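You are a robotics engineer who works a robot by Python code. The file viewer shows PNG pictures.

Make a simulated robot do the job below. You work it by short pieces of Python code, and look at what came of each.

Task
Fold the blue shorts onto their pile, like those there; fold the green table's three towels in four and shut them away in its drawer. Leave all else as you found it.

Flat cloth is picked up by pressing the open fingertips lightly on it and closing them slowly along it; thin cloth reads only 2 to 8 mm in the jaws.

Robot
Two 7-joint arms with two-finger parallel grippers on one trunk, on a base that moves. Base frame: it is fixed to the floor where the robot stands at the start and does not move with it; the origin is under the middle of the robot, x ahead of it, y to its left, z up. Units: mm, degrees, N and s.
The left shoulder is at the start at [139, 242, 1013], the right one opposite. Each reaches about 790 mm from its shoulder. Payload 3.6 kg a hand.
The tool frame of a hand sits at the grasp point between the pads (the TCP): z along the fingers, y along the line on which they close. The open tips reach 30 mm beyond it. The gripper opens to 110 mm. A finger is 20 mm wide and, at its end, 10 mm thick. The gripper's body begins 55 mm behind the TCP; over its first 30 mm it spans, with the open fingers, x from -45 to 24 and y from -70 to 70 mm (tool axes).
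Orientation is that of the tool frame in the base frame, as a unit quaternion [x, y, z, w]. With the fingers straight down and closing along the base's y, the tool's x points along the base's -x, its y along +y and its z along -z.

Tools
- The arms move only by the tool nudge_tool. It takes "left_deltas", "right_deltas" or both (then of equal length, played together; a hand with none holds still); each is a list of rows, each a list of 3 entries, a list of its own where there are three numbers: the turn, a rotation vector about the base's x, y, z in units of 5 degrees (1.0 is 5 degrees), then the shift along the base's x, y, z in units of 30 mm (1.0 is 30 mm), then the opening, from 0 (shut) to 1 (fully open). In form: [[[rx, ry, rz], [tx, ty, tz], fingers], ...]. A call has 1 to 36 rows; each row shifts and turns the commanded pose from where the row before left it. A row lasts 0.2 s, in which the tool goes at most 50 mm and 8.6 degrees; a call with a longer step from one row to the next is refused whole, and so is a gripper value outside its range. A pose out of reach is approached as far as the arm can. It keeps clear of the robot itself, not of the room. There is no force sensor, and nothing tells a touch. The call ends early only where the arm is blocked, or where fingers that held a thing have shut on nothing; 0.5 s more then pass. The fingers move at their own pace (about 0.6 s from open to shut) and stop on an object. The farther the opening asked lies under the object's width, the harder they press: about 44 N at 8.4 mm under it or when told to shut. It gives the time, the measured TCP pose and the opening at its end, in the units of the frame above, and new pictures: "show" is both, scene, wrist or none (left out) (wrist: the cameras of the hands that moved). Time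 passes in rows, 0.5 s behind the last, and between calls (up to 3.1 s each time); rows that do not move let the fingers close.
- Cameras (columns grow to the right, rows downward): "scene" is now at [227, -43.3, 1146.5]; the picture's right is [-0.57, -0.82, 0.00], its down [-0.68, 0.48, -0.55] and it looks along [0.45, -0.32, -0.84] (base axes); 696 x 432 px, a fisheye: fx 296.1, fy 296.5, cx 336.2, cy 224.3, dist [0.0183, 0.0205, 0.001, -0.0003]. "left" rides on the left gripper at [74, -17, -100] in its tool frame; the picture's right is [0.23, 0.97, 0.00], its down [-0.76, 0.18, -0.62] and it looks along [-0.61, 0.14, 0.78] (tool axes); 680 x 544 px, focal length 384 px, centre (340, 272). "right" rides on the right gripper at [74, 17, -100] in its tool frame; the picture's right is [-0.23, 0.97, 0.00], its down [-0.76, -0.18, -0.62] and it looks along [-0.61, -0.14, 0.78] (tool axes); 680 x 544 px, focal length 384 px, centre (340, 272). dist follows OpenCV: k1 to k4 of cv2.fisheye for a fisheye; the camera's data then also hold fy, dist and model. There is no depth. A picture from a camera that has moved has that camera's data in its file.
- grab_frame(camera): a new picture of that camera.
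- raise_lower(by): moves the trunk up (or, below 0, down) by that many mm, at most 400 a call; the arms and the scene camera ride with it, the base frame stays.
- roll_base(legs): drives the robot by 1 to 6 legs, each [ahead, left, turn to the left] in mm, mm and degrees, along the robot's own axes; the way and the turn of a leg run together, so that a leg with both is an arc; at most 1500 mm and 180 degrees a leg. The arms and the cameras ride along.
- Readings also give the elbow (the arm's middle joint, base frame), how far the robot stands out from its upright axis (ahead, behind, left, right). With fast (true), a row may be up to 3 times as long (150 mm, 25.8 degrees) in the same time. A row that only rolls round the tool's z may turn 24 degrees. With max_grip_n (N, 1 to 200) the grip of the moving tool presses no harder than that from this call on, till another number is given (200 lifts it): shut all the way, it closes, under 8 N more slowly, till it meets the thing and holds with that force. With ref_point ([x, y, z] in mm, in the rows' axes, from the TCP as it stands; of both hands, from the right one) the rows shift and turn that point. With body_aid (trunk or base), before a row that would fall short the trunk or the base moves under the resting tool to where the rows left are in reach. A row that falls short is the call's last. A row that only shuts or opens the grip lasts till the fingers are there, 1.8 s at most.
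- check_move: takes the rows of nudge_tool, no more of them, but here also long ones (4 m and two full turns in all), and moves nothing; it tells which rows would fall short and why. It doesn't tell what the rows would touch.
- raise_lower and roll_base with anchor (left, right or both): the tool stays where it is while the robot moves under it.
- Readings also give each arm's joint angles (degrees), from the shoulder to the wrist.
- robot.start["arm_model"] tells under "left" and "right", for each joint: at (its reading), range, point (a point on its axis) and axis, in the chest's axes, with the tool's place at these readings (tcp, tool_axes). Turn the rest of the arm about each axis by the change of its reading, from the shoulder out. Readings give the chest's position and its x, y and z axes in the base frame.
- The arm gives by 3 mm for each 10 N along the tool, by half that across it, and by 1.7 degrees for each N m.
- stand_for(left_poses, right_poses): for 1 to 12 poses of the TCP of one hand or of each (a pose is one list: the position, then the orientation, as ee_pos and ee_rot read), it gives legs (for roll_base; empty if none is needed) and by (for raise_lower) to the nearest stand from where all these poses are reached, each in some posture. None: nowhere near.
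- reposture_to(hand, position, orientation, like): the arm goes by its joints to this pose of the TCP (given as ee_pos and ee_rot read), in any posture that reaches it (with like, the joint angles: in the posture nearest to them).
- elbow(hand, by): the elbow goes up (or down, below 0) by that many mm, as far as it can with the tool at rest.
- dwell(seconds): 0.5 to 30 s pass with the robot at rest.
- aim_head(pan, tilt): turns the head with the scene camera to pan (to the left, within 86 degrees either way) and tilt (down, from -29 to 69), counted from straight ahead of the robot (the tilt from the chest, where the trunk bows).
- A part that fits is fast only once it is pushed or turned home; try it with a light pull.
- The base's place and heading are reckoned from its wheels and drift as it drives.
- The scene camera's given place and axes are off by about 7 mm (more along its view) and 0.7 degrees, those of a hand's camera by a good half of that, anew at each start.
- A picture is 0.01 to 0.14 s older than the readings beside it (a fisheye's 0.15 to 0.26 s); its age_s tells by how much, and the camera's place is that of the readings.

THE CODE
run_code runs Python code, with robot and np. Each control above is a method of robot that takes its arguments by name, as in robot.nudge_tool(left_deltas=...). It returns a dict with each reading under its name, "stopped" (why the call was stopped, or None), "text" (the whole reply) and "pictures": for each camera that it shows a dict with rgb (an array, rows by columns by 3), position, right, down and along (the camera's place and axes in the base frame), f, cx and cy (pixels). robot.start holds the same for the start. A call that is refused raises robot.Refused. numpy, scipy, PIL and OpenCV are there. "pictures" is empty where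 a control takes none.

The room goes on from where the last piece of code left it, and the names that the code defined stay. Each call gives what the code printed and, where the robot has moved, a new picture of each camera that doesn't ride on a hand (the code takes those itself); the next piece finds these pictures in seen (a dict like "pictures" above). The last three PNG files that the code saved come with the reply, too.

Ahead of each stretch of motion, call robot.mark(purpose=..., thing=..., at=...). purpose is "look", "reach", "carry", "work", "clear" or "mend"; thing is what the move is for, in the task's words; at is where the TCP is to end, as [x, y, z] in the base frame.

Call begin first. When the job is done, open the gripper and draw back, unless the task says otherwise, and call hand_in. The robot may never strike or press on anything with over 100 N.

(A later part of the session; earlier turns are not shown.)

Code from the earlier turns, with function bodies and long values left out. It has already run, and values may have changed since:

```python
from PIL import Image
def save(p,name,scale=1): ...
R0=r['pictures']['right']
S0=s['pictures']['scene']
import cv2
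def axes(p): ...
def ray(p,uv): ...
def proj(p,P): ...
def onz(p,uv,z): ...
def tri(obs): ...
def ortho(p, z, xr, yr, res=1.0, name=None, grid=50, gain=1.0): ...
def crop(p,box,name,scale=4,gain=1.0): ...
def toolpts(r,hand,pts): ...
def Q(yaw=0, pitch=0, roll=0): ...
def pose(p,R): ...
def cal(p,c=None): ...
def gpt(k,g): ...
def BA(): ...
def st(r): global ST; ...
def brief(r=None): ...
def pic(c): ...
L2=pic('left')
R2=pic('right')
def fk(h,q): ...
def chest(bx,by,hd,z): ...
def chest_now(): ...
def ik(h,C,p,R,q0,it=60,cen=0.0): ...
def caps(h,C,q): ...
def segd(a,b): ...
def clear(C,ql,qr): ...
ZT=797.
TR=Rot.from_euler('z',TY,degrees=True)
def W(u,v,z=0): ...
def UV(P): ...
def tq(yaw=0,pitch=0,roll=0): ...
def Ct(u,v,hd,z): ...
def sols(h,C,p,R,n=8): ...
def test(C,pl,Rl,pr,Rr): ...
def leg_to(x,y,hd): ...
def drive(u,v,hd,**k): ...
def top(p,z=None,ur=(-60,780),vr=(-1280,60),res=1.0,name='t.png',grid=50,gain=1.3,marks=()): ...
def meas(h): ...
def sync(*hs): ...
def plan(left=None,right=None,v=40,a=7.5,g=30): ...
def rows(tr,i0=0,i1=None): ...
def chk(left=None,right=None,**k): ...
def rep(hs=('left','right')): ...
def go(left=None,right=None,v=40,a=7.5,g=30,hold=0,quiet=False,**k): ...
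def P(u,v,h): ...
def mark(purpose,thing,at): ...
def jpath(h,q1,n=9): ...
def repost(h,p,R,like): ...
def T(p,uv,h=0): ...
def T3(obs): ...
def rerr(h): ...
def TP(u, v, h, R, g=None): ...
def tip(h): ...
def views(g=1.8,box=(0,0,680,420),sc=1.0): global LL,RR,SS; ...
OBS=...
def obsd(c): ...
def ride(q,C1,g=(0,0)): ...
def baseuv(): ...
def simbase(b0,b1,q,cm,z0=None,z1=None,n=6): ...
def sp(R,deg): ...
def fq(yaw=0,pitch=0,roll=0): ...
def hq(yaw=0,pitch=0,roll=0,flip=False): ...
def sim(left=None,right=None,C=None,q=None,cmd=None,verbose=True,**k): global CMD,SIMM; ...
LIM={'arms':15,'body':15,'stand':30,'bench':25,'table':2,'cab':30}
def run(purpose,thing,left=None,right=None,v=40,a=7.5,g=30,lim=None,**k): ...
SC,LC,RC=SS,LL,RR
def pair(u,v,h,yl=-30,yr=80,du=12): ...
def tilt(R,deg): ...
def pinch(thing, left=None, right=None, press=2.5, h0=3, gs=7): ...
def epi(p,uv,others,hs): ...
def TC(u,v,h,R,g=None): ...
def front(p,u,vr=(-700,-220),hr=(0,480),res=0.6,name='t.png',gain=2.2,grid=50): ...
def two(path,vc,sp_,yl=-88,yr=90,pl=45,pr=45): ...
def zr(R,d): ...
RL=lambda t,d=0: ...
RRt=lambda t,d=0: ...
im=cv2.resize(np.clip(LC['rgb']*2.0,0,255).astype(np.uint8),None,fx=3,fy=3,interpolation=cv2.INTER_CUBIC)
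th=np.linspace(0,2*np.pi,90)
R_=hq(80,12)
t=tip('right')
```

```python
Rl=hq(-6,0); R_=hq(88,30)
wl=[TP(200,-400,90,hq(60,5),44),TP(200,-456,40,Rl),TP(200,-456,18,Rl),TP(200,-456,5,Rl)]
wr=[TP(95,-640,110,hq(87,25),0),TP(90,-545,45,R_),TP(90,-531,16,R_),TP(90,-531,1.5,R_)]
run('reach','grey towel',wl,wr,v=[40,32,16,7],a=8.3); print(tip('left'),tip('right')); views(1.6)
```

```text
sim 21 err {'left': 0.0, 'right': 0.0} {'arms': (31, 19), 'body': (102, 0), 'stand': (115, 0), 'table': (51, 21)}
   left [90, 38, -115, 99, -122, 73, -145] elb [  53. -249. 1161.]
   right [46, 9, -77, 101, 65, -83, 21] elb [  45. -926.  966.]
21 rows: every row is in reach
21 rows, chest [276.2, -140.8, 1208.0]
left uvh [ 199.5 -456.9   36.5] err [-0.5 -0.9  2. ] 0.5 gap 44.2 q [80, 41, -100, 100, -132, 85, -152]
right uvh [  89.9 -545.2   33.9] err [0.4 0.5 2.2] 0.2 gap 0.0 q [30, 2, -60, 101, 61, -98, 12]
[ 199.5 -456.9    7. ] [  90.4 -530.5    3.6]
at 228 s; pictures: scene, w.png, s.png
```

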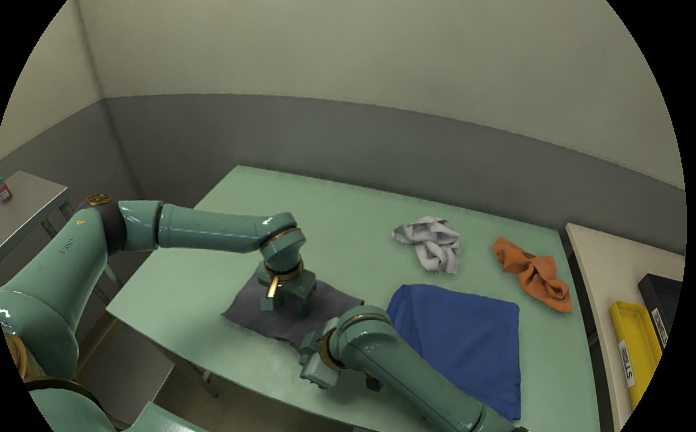

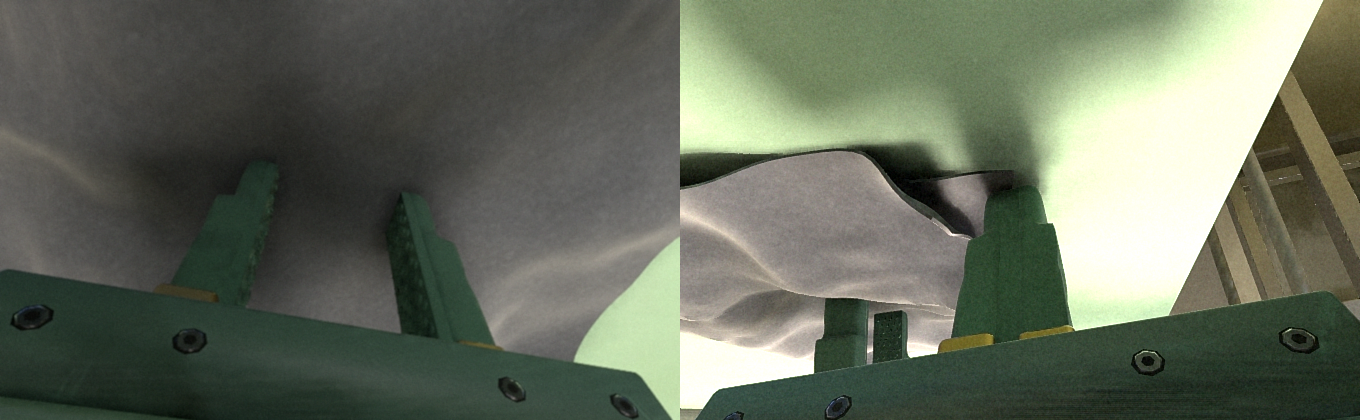

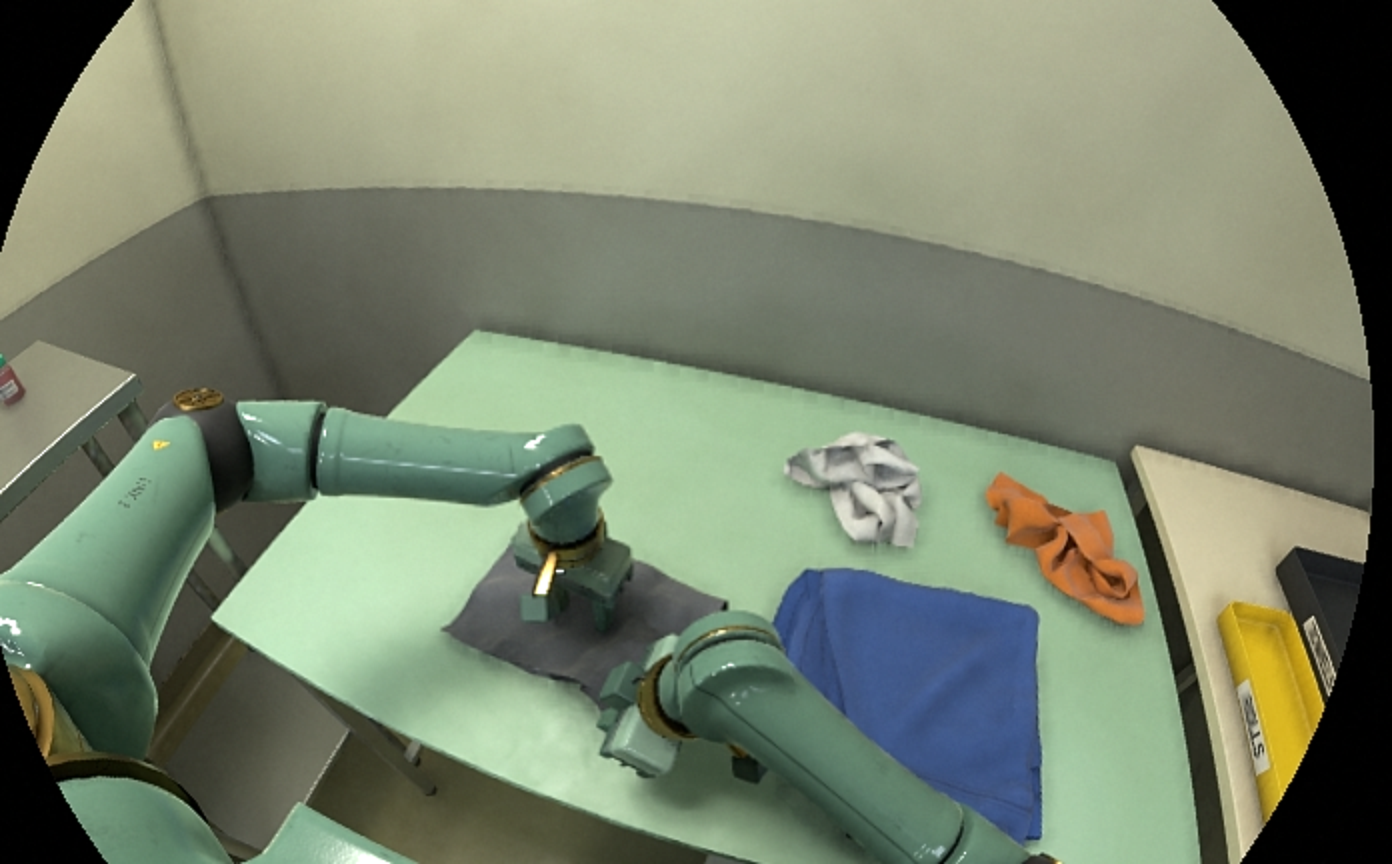

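```python
run('work','grey towel',None,[TP(100,-558,1.2,R_),TP(96,-560,18,R_),TP(70,-720,150,hq(88,15,-15),36)],v=[7,12,40],g=30); views(1.6); top(SS,ZT+10,(-30,420),(-720,-180),0.6,gain=2);
```

```text
sim 11 err {'right': 22.0} {'arms': (29, 0), 'body': (69, 11), 'table': (50, 3)}
   right [71, 32, -81, 143, 95, -121, 62] elb [  106. -1041.  1085.]
11 rows: right hand would fall short: row 11 (row 11: joint 4 at its end (1 is at the shoulder); short by 17.0 mm and 1.0 degrees; the last pose is in reach with the trunk moved by 50.0 mm; with body_aid the robot looks for a place from which the rows are in reach)
Traceback (most recent call last):
  File "code89", line 1, in <module>
    run('work','grey towel',None,[TP(100,-558,1.2,R_),TP(96,-560,18,R_),TP(70,-720,150,hq(88,15,-15),36)],v=[7,12,40],g=30); views(1.6); top(SS,ZT+10,(-30,420),(-720,-180),0.6,gain=2);
    ~~~^^^^^^^^^^^^^^^^^^^^^^^^^^^^^^^^^^^^^^^^^^^^^^^^^^^^^^^^^^^^^^^^^^^^^^^^^^^^^^^^^^^^^^^^^^^^^^^^^^^^^^^^^^^^^^^^^^^^
  File "code44", line 28, in run
    if 'short' in chk(left,right,v=v,a=a,g=g)['text']: raise RuntimeError('not moved, out of reach')
                                                       ^^^^^^^^^^^^^^^^^^^^^^^^^^^^^^^^^^^^^^^^^^^^^
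RuntimeError: not moved, out of reach
at 228 s; pictures: scene
```

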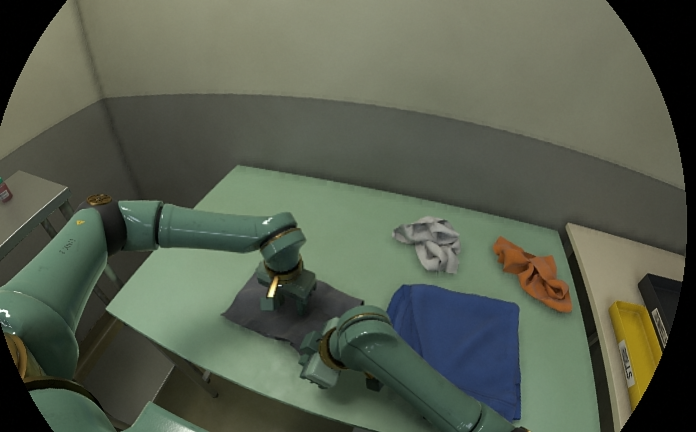

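```python
run('work','grey towel',None,[TP(100,-558,1.2,R_),TP(96,-560,18,R_),TP(110,-620,110,hq(88,20,-5),30),TP(150,-830,140,hq(88,5,-15),36)],v=[7,12,40,42],g=30); views(1.6); top(SS,ZT+10,(-30,420),(-720,-180),0.6,gain=2);
```

```text
sim 14 err {'right': 0.0} {'arms': (29, 0), 'table': (50, 3)}
   right [64, 50, -67, 139, 99, -120, 37] elb [   49. -1127.  1092.]
14 rows: every row is in reach
14 rows, chest [276.3, -140.9, 1208.1]
right uvh [ 142.5 -832.6  170.4] err [ 0.1 -0.3  1.2] 0.2 gap 36.6 q [48, 43, -49, 139, 106, -140, 41]
at 231 s; pictures: scene, w.png, s.png, t.png
```

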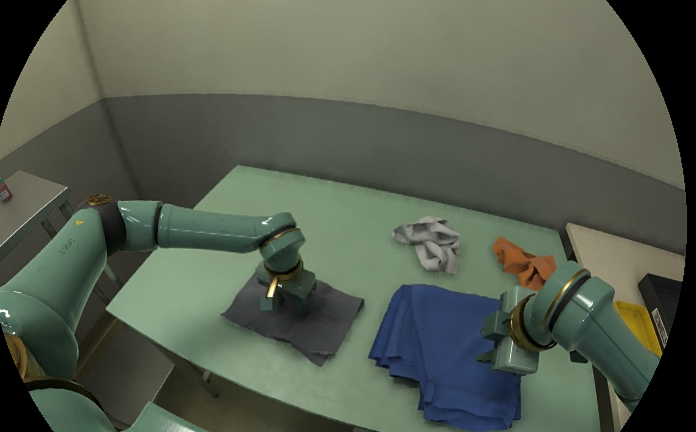

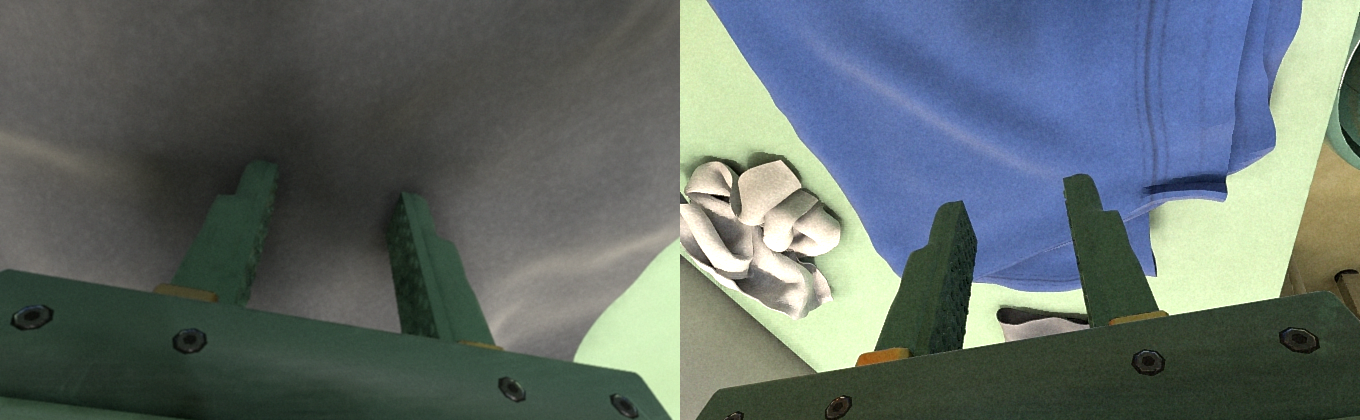

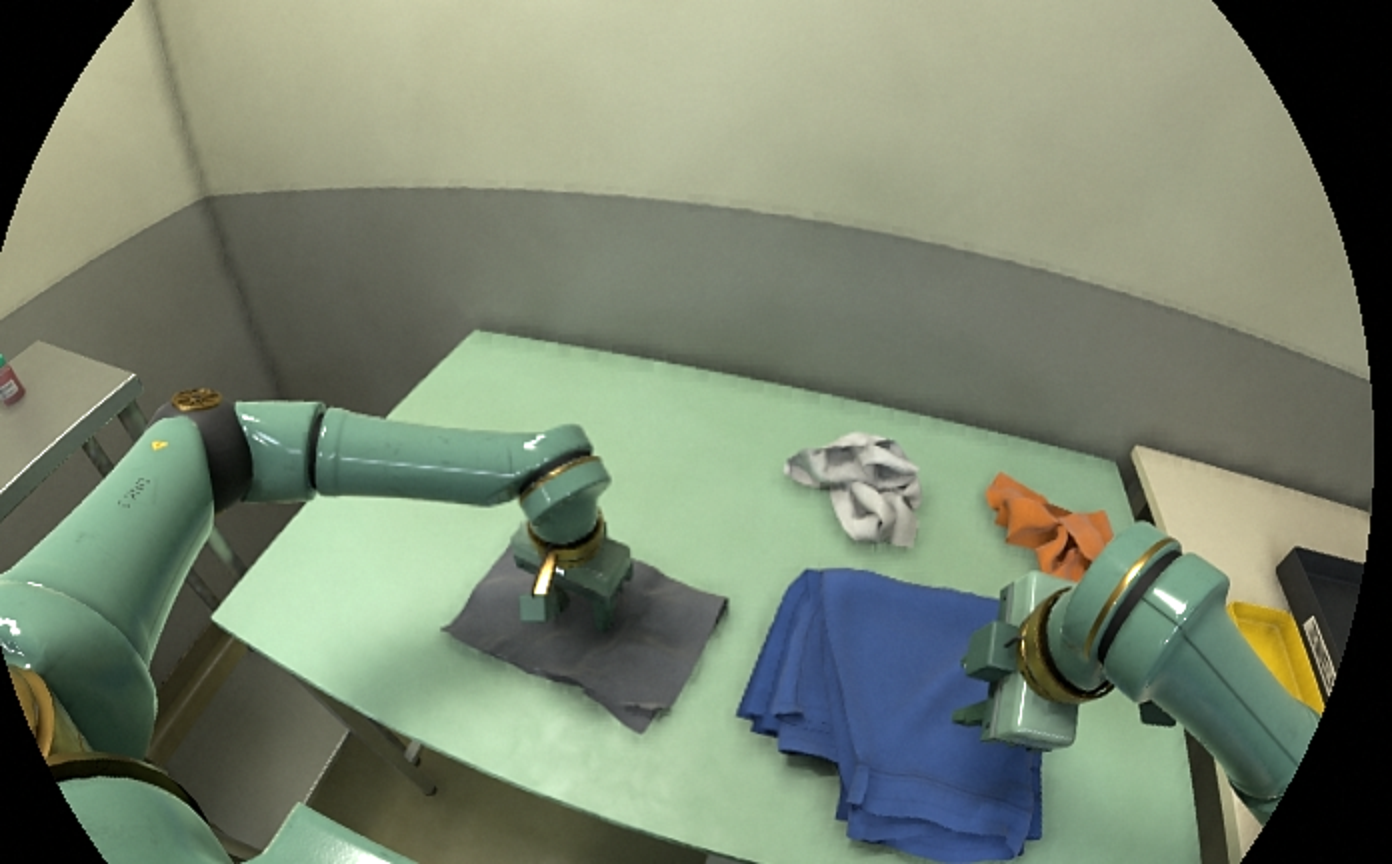

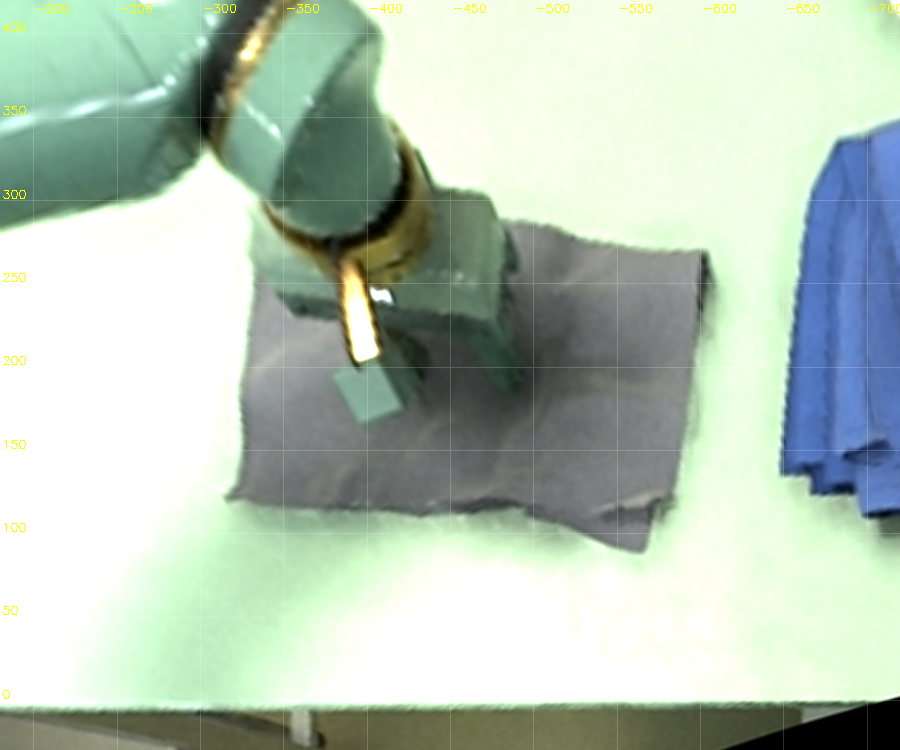

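```python
run('work','grey towel',[TP(200,-457,4,Rl,38),(None,None,0)],None,g=7,hold=1)
run('carry','grey towel',[TP(198,-457,50,Rl),TP(190,-460,185,hq(0,0))],None,v=[14,25]); views(1.8); crop(SS,(180,150,420,380),'c.png',4,2.2)
```

```text
sim 7 err {'left': 0.0} {'table': (67, 7)}
   left [89, 38, -114, 99, -123, 74, -146] elb [  52. -249. 1158.]
7 rows: every row is in reach
8 rows, chest [276.3, -140.7, 1208.2]
left uvh [ 199.8 -458.9   36.7] err [-0.2 -1.9  3.2] 0.7 gap 9.1 q [80, 40, -101, 100, -132, 85, -152]
sim 9 err {'left': 0.0} {'table': (67, 0)}
   left [111, 44, -108, 112, -112, 94, -146] elb [  31. -224. 1256.]
9 rows: every row is in reach
9 rows, chest [276.9, -140.4, 1208.6]
left uvh [ 189.1 -460.7  214.5] err [-0.9 -0.7  0. ] 0.6 gap 8.8 q [100, 46, -94, 113, -123, 106, -152]
at 236 s; pictures: scene, w.png, s.png, c.png
```

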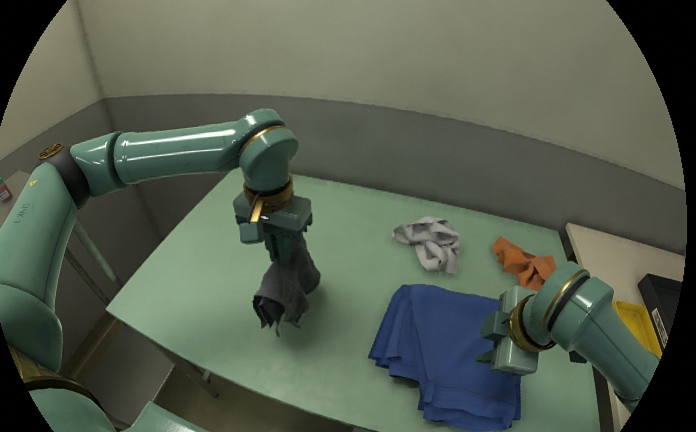

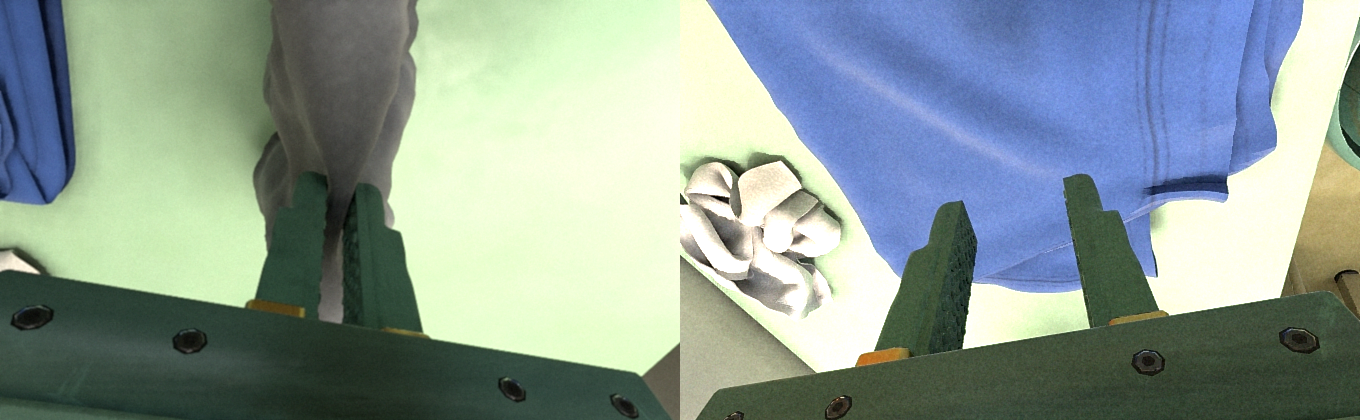

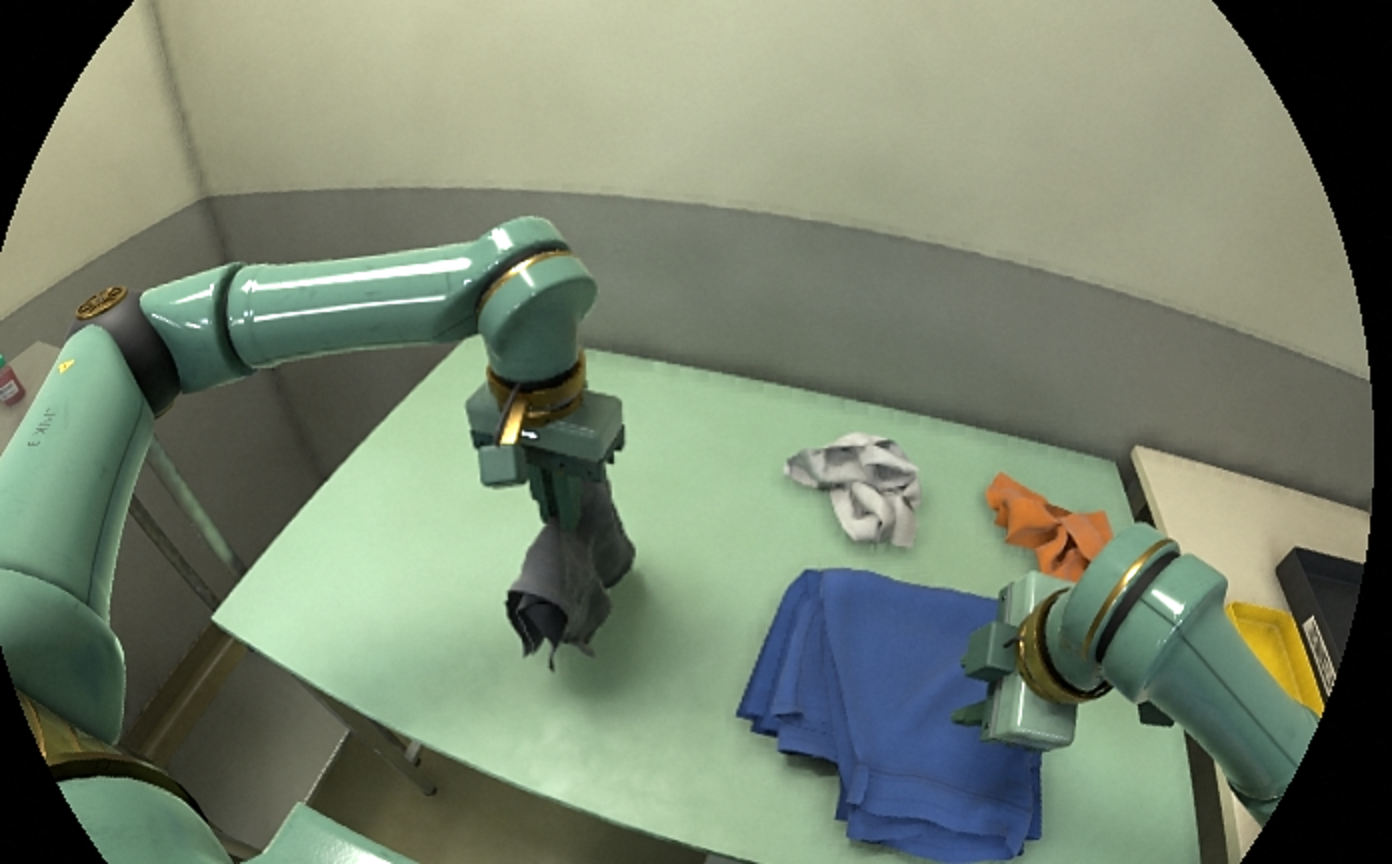

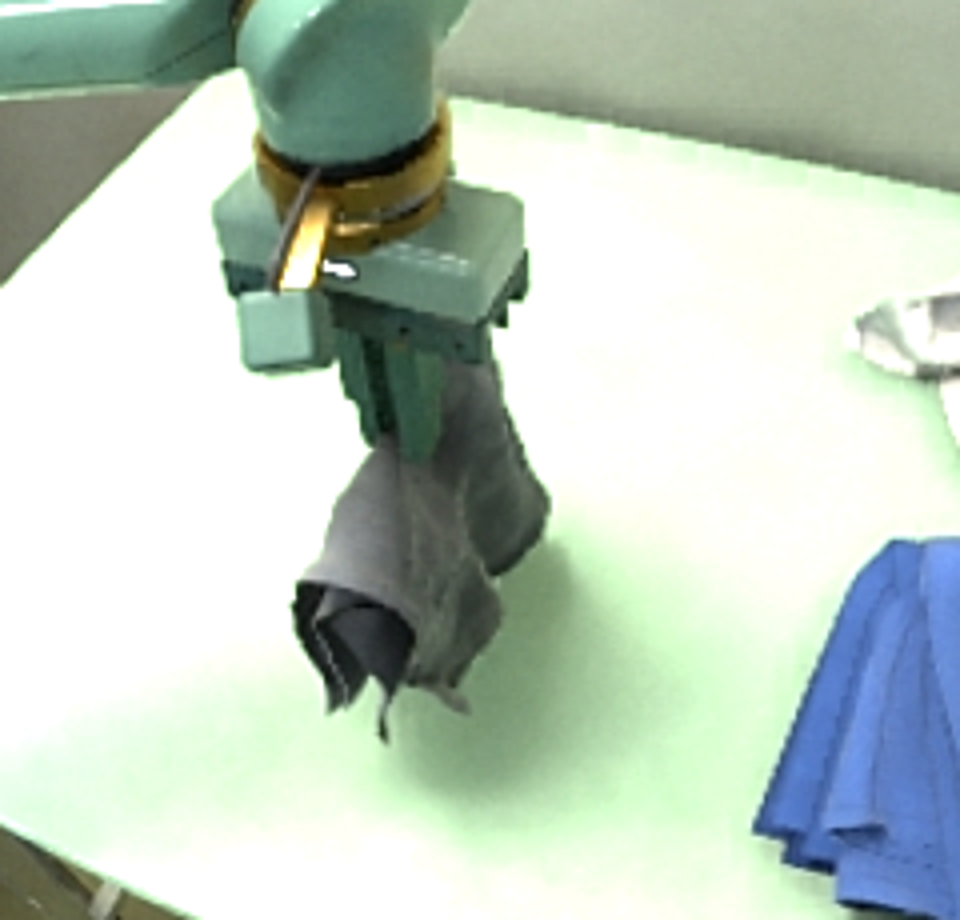

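```python
run('carry','grey towel',[TP(200,-450,230,hq(0,0))],None,v=30)
mark('reach','drawer',P(-50,-900,-75)); st(robot.aim_head(pan=-5,tilt=55))
drive(-415,-815,-3); sync(); print(baseuv(),tip('left'),tip('right')); views(1.6); top(SS,ZT+3,(-200,720));
```

```text
sim 2 err {'left': 0.0} {}
   left [111, 46, -99, 110, -114, 105, -155] elb [  26. -219. 1257.]
2 rows: every row is in reach
2 rows, chest [276.9, -140.5, 1208.6]
left uvh [ 199.5 -450.6  259.7] err [-0.5 -0.6  0.2] 0.6 gap 8.8 q [106, 46, -93, 110, -119, 111, -157]
leg [-181.5 -129.3   -7. ] want [  69. -295.] 2.5 got [61.9, -295.7, 2.4]
(np.float64(-422.1568668828867), np.float64(-814.9901102121577), -3.1) [  44.6 -640.8  229.5] [  -51.7 -1010.9   141. ]
at 242 s; pictures: scene, w.png, s.png, t.png
```

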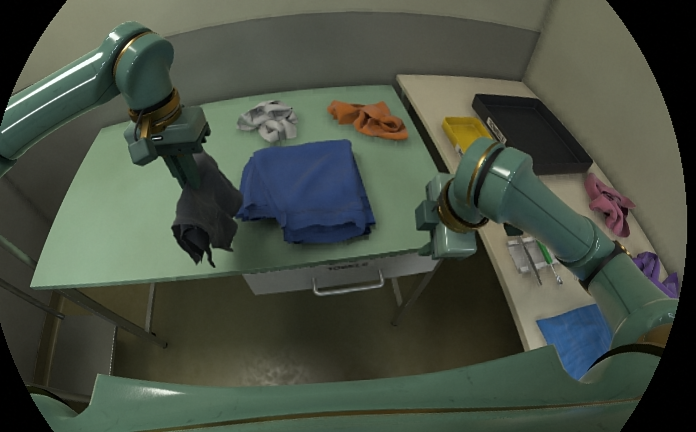

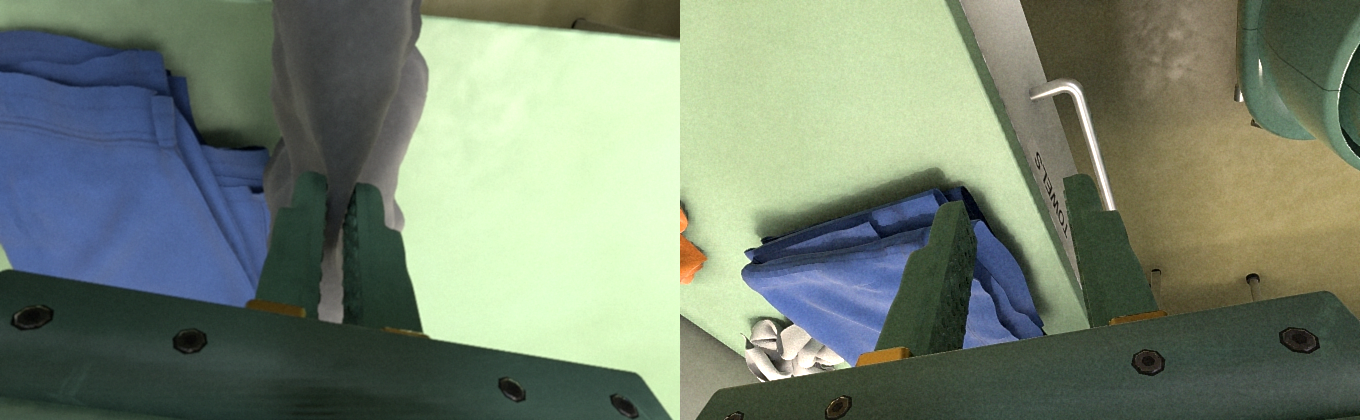

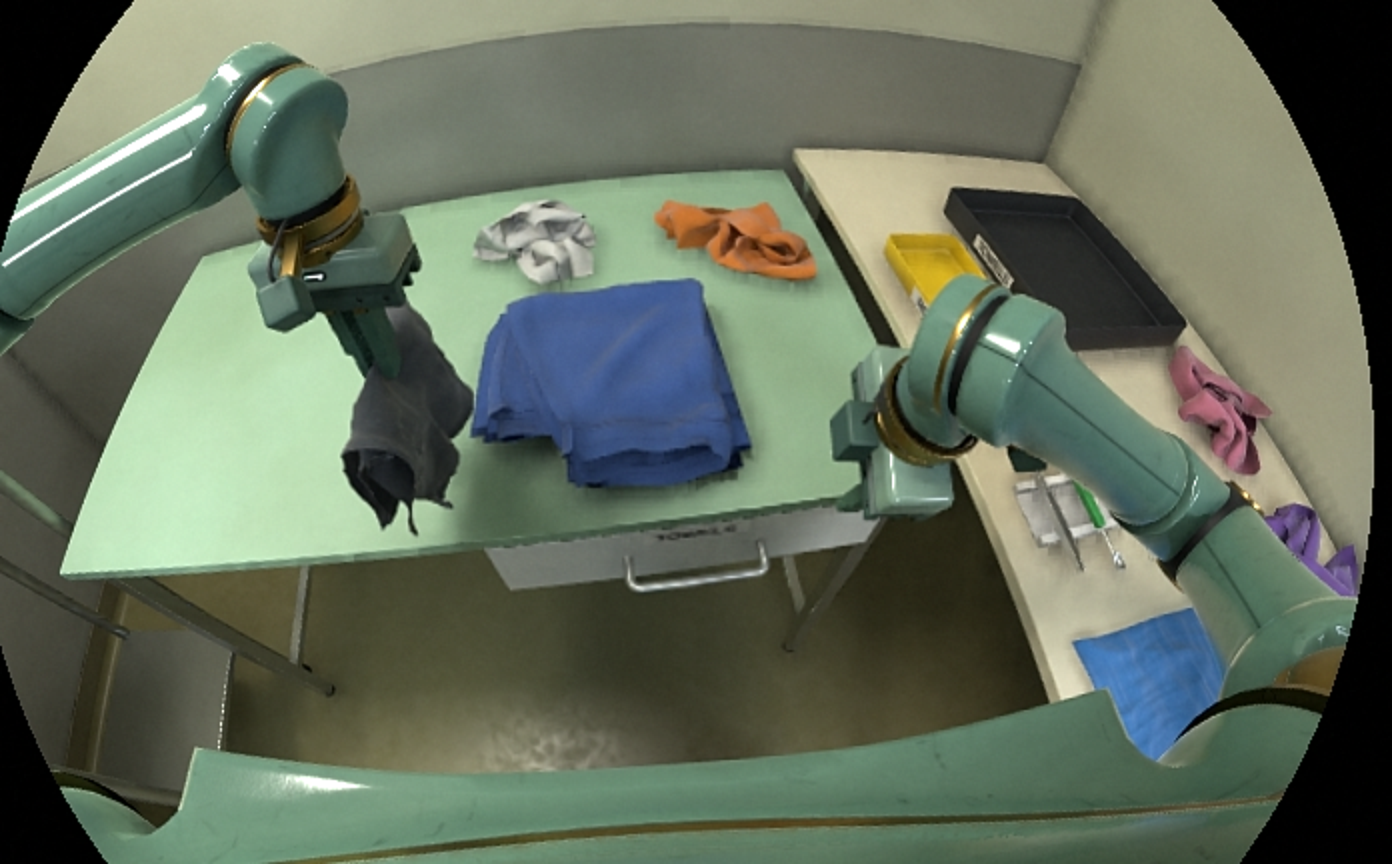

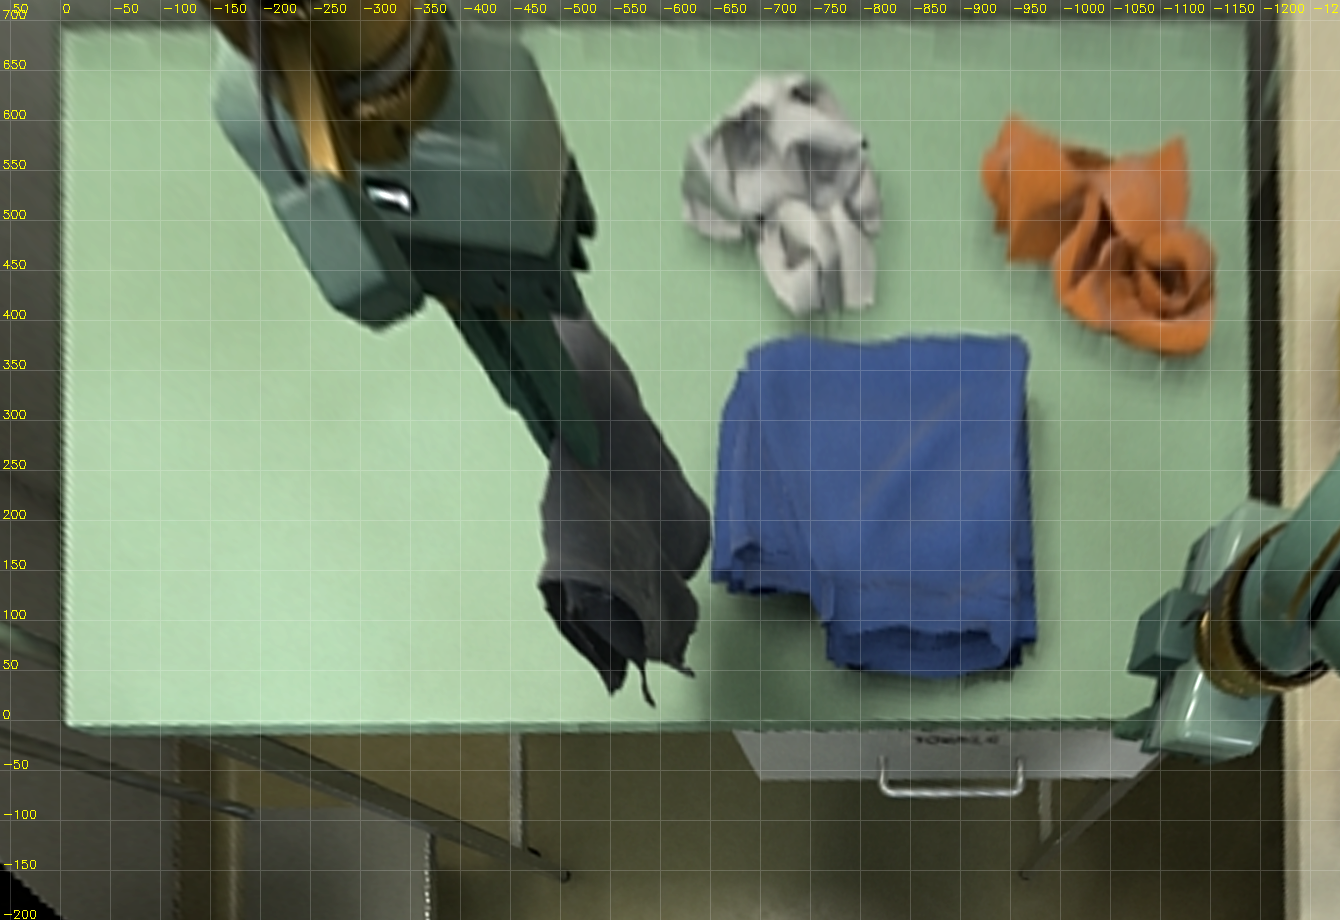

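```python
print(OBS)
brief()
views(1.0)
```

```text
{'stand': ([-300, 26, 0], [110, 420, 1105]), 'bench': ([-1200, -2000, 0], [900, -1195, 855]), 'table': ([0, -1200, 650], [705, 0, 800.0]), 'cab': ([-3000, -70, 0], [-500, 800, 2200]), 'trays': ([-600, -2000, 0], [900, -1212, 900])}
left_ee_pos [510.0, -77.6, 1056.1]; left_finger_gap 8.8; left_joint angles [105.8, 46.0, -93.1, 109.6, -119.3, 110.9, -157.2]; right_ee_pos [441.7, -457.2, 967.1]; right_finger_gap 36.6; right_joint angles [47.9, 43.0, -49.3, 138.9, 106.1, -139.7, 41.1]; robot x, y, heading [61.9, -295.7, 2.4]; chest position [110.4, -295.4, 1208.7]; stands out [510.0, 310.0, 510.0, 510.0]; t 242.0
at 244 s; pictures: w.png, s.png
```

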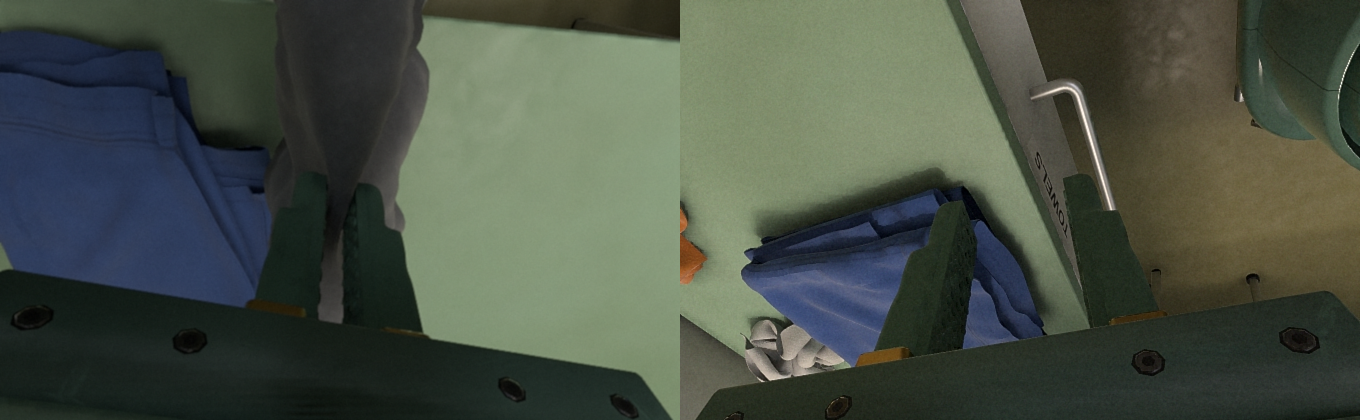

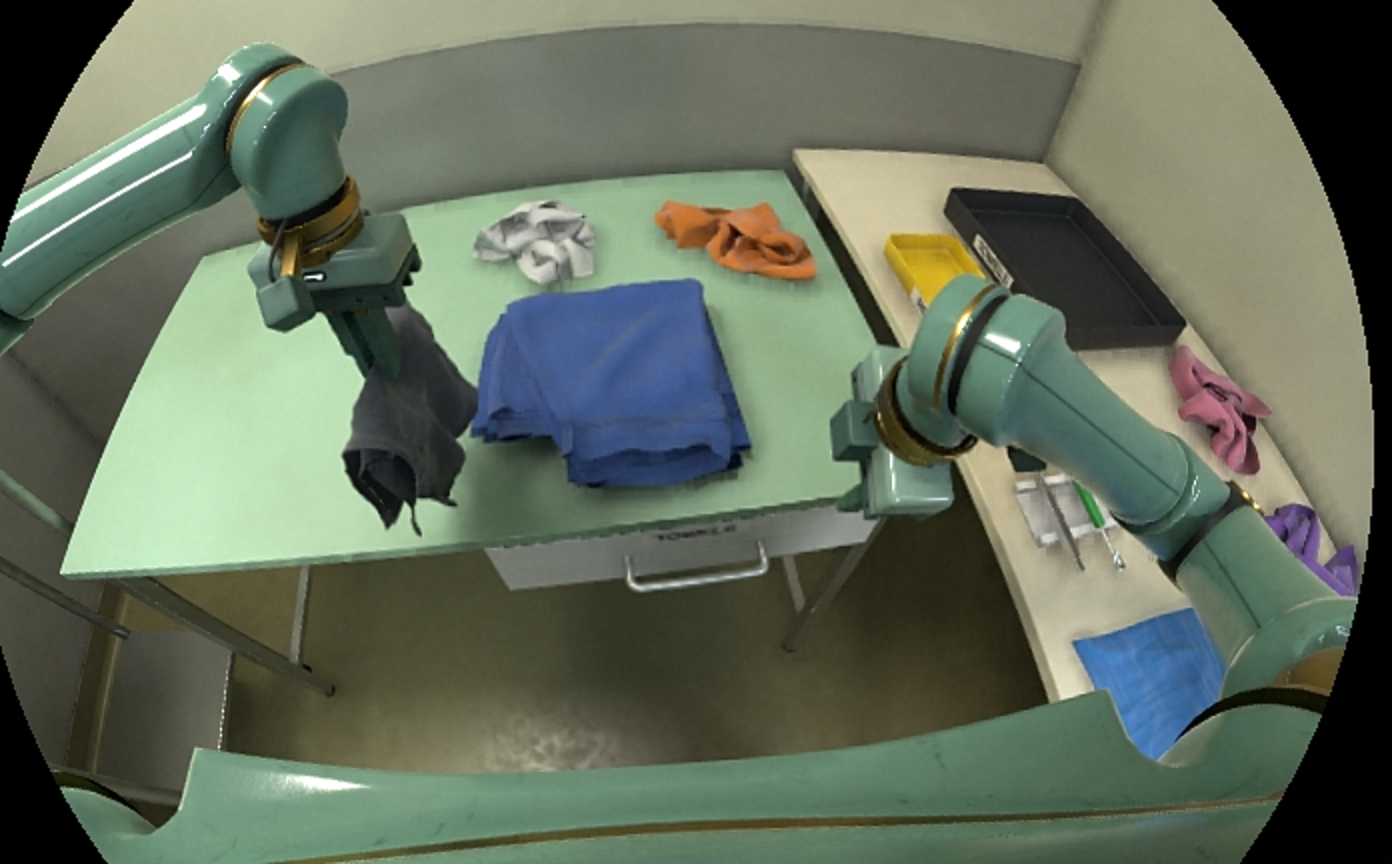

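```python
crop(SS,(290,250,410,310),'c1.png',10,1.4)
print(T3([(SS,(380.5,272)),(RR,(353,93))]))
print(T3([(SS,(382,284)),(RR,(396,86))]))
print(T3([(SS,(440.5,258.5)),(RR,(330,0))]))
for h in(-75,-84,-95):
    print(h,T(SS,[(317,293.5),(350,289.5),(382,284),(314,279),(380.5,272)],h).tolist(),T(RR,[(353,93),(396,86),(430,208)],h).tolist())
print(LIM, baseuv())
```

```text
(array([   2.2, -982.4,  -91. ]), [1.9, 1.9])
(array([ -35.1, -978. ,  -83.6]), [0.8, 0.8])
(array([  -58.4, -1067.8,    68.9]), [3.2, 3.2])
-75 [[-39.6, -824.5], [-40.0, -900.2], [-37.7, -975.9], [-2.7, -821.6], [-6.9, -978.8]] [[-1.3, -986.6], [-37.8, -981.0], [-36.6, -856.0]]
-84 [[-36.0, -824.4], [-36.5, -901.2], [-34.1, -977.9], [1.3, -821.5], [-2.9, -981.0]] [[1.8, -984.0], [-35.7, -978.2], [-34.4, -849.8]]
-95 [[-31.7, -824.4], [-32.2, -902.4], [-29.8, -980.5], [6.3, -821.3], [2.0, -983.6]] [[5.6, -980.7], [-33.2, -974.8], [-31.8, -842.2]]
{'arms': 15, 'body': 15, 'stand': 30, 'bench': 25, 'table': 2, 'cab': 30, 'trays': 12} (np.float64(-422.1568668828867), np.float64(-814.9901102121577), -3.1)
at 244 s; pictures: c1.png
```

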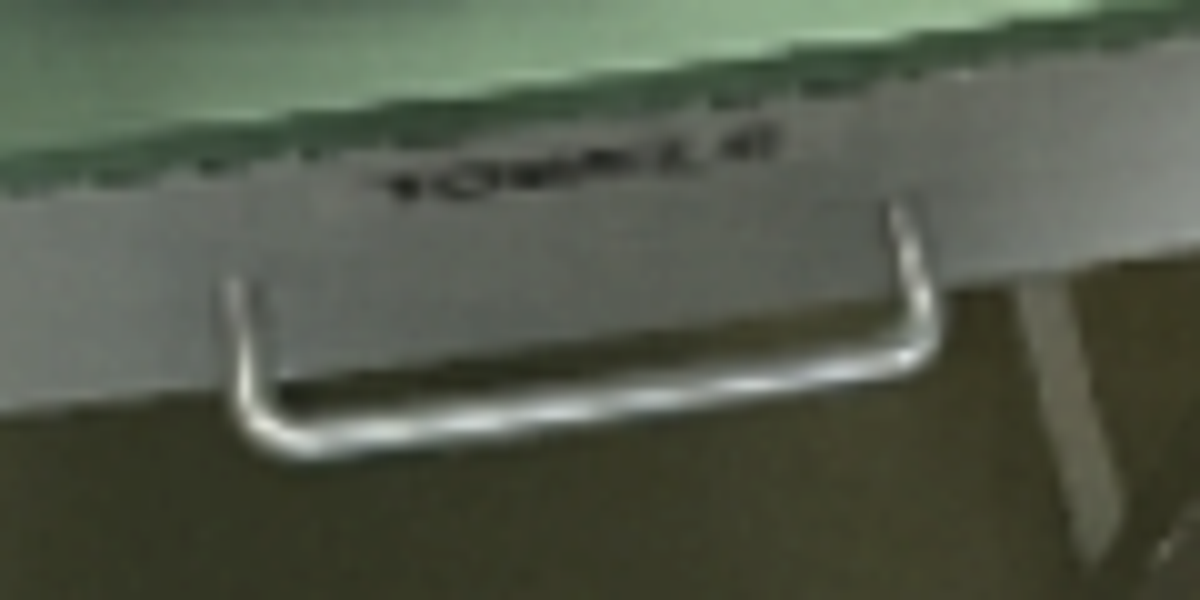

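```python
def HB(u,v,h,lean,g=None,back=0,yaw=90):
    R=hq(yaw,0,-lean); return (P(u,v,h)-R.apply([0,0,12+back]),R,g)
R=hq(90,0,-42); print(TR.inv().apply(R.apply(np.eye(3))).round(2))
w1=[HB(-40,-925,-85,35,30,110),HB(-36,-905,-85,42,30,45)]
w2=[HB(-36,-905,-85,42,30,0)]
w3=[HB(-100,-905,-85,32),HB(-190,-905,-85,12),HB(-271,-905,-85,-5)]
q=sim(None,w1+w2); print(chk(None,w1+w2)['text'])
q=sim(None,w1+w2+w3); print(chk(None,w1+w2+w3)['text'])
print(UV(np.array(ST['chest position'])))
```

```text
[[-0.   -1.   -0.  ]
 [-0.74  0.   -0.67]
 [ 0.67 -0.   -0.74]]
sim 8 err {'right': 0.0} {'body': (62, 5), 'bench': (42, 7), 'table': (23, 8), 'trays': (-1, 6)}
   right [37, 25, -91, 101, 13, -89, 28] elb [ -228. -1175.   950.]
8 rows: every row is in reach
every row is in reach
sim 15 err {'right': 0.0} {'body': (21, 15), 'bench': (21, 15), 'table': (23, 8), 'trays': (-17, 15)}
   right [21, 29, -83, 120, 59, -115, 29] elb [ -305. -1189.   927.]
15 rows: every row is in reach
every row is in reach
[-373.85139754 -819.34001035 1208.7       ]
at 244 s; pictures: scene
```

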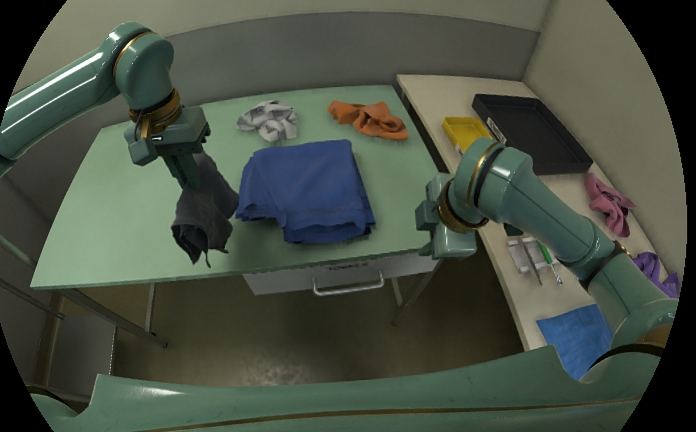

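```python
top(SS,855,(-450,400),(-1650,-1050),1.0,'t.png')
print(ST.keys()); print(UV(np.array(ST['right_elbow'])))
for v_ in(-905,-870):
  for l0,l1 in((42,-5),(35,0)):
    w1=[HB(-45,v_-20,-85,l0-7,30,110),HB(-36,v_,-85,l0,30,45)];w2=[HB(-36,v_,-85,l0,30,0)]
    w3=[HB(-100,v_,-85,l0-12),HB(-190,v_,-85,8),HB(-271,v_,-85,l1)]
    print(v_,l0,l1); sim(None,w1+w2); sim(None,w1+w2+w3)
```

```text
dict_keys(['stopped', 'text', 'time_s', 'left_ee_pos', 'left_ee_rot', 'left_finger_gap', 'left_joint angles', 'left_elbow', 'right_ee_pos', 'right_ee_rot', 'right_finger_gap', 'right_joint angles', 'right_elbow', 'trunk travel left (down, up)', 'robot x, y, heading', 'stands out', 'chest position', 'chest axes', 'head pan, tilt', 'pictures'])
[ -207.57288664 -1267.84191315  1034.        ]
-905 42 -5
sim 8 err {'right': 0.0} {'body': (58, 5), 'bench': (42, 6), 'table': (23, 8), 'trays': (-1, 6)}
   right [38, 25, -92, 101, 13, -89, 29] elb [ -226. -1175.   951.]
sim 15 err {'right': 0.0} {'body': (21, 15), 'bench': (23, 15), 'table': (24, 8), 'trays': (-16, 15)}
   right [22, 29, -85, 120, 60, -114, 30] elb [ -299. -1190.   929.]
-905 35 0
sim 8 err {'right': 0.0} {'body': (82, 5), 'bench': (47, 7), 'table': (12, 8), 'trays': (5, 6)}
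   right [38, 25, -89, 102, 23, -89, 23] elb [ -221. -1175.   954.]
sim 14 err {'right': 0.0} {'body': (16, 14), 'bench': (22, 14), 'table': (12, 8), 'trays': (-17, 14)}
   right [21, 29, -87, 121, 53, -113, 32] elb [ -304. -1192.   929.]
-870 42 -5
sim 9 err {'right': 0.0} {'body': (42, 6), 'bench': (45, 6), 'table': (23, 9), 'trays': (10, 5)}
   right [43, 19, -98, 97, 18, -93, 35] elb [ -200. -1143.   955.]
sim 15 err {'right': 0.0} {'body': (7, 15), 'bench': (25, 15), 'table': (31, 8), 'trays': (6, 15)}
   right [26, 22, -89, 116, 62, -115, 36] elb [ -276. -1158.   923.]
-870 35 0
sim 8 err {'right': 0.0} {'body': (70, 5), 'bench': (53, 6), 'table': (12, 8), 'trays': (17, 5)}
   right [43, 19, -94, 98, 27, -92, 29] elb [ -196. -1145.   958.]
sim 14 err {'right': 0.0} {'body': (0, 14), 'bench': (24, 14), 'table': (12, 8), 'trays': (5, 14)}
   right [26, 23, -92, 117, 56, -115, 38] elb [ -280. -1159.   922.]
at 244 s; pictures: t.png
```

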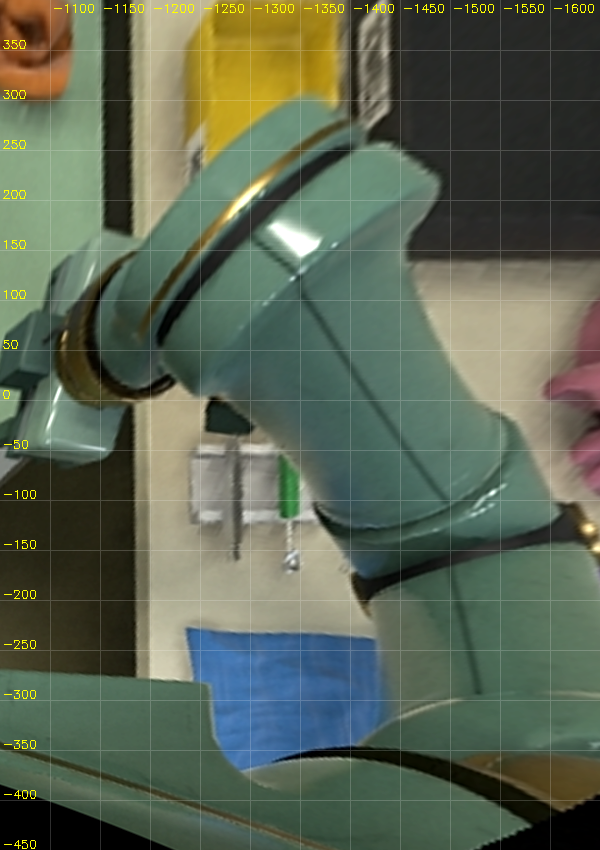

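```python
OBS['trays']=([-175,-2000,0],[900,-1222,900])
print(ST['trunk travel left (down, up)'])
VH=-890
run('reach','drawer handle',None,[HB(-45,VH-30,-85,32,32,115),HB(-36,VH,-85,40,30,38)],v=[40,25])
print(UV(np.array(ST['right_elbow'])),tip('right'))
views(1.3)
```

```text
[-322.0, 441.0]
sim 9 err {'right': 0.0} {'body': (60, 6), 'bench': (41, 7), 'table': (51, 9), 'trays': (36, 9)}
   right [37, 24, -91, 109, 19, -99, 30] elb [ -229. -1172.   948.]
9 rows: every row is in reach
9 rows, chest [109.4, -296.1, 1208.9]
right uvh [ -68.7 -890.2  -46.5] err [-0.6 -0.2  0.2] 0.3 gap 30.6 q [32, 24, -86, 109, 17, -98, 25]
[ -248.4253477  -1171.48275985   939.        ] [ -49.8 -890.1  -69.1]
at 246 s; pictures: scene, w.png, s.png
```

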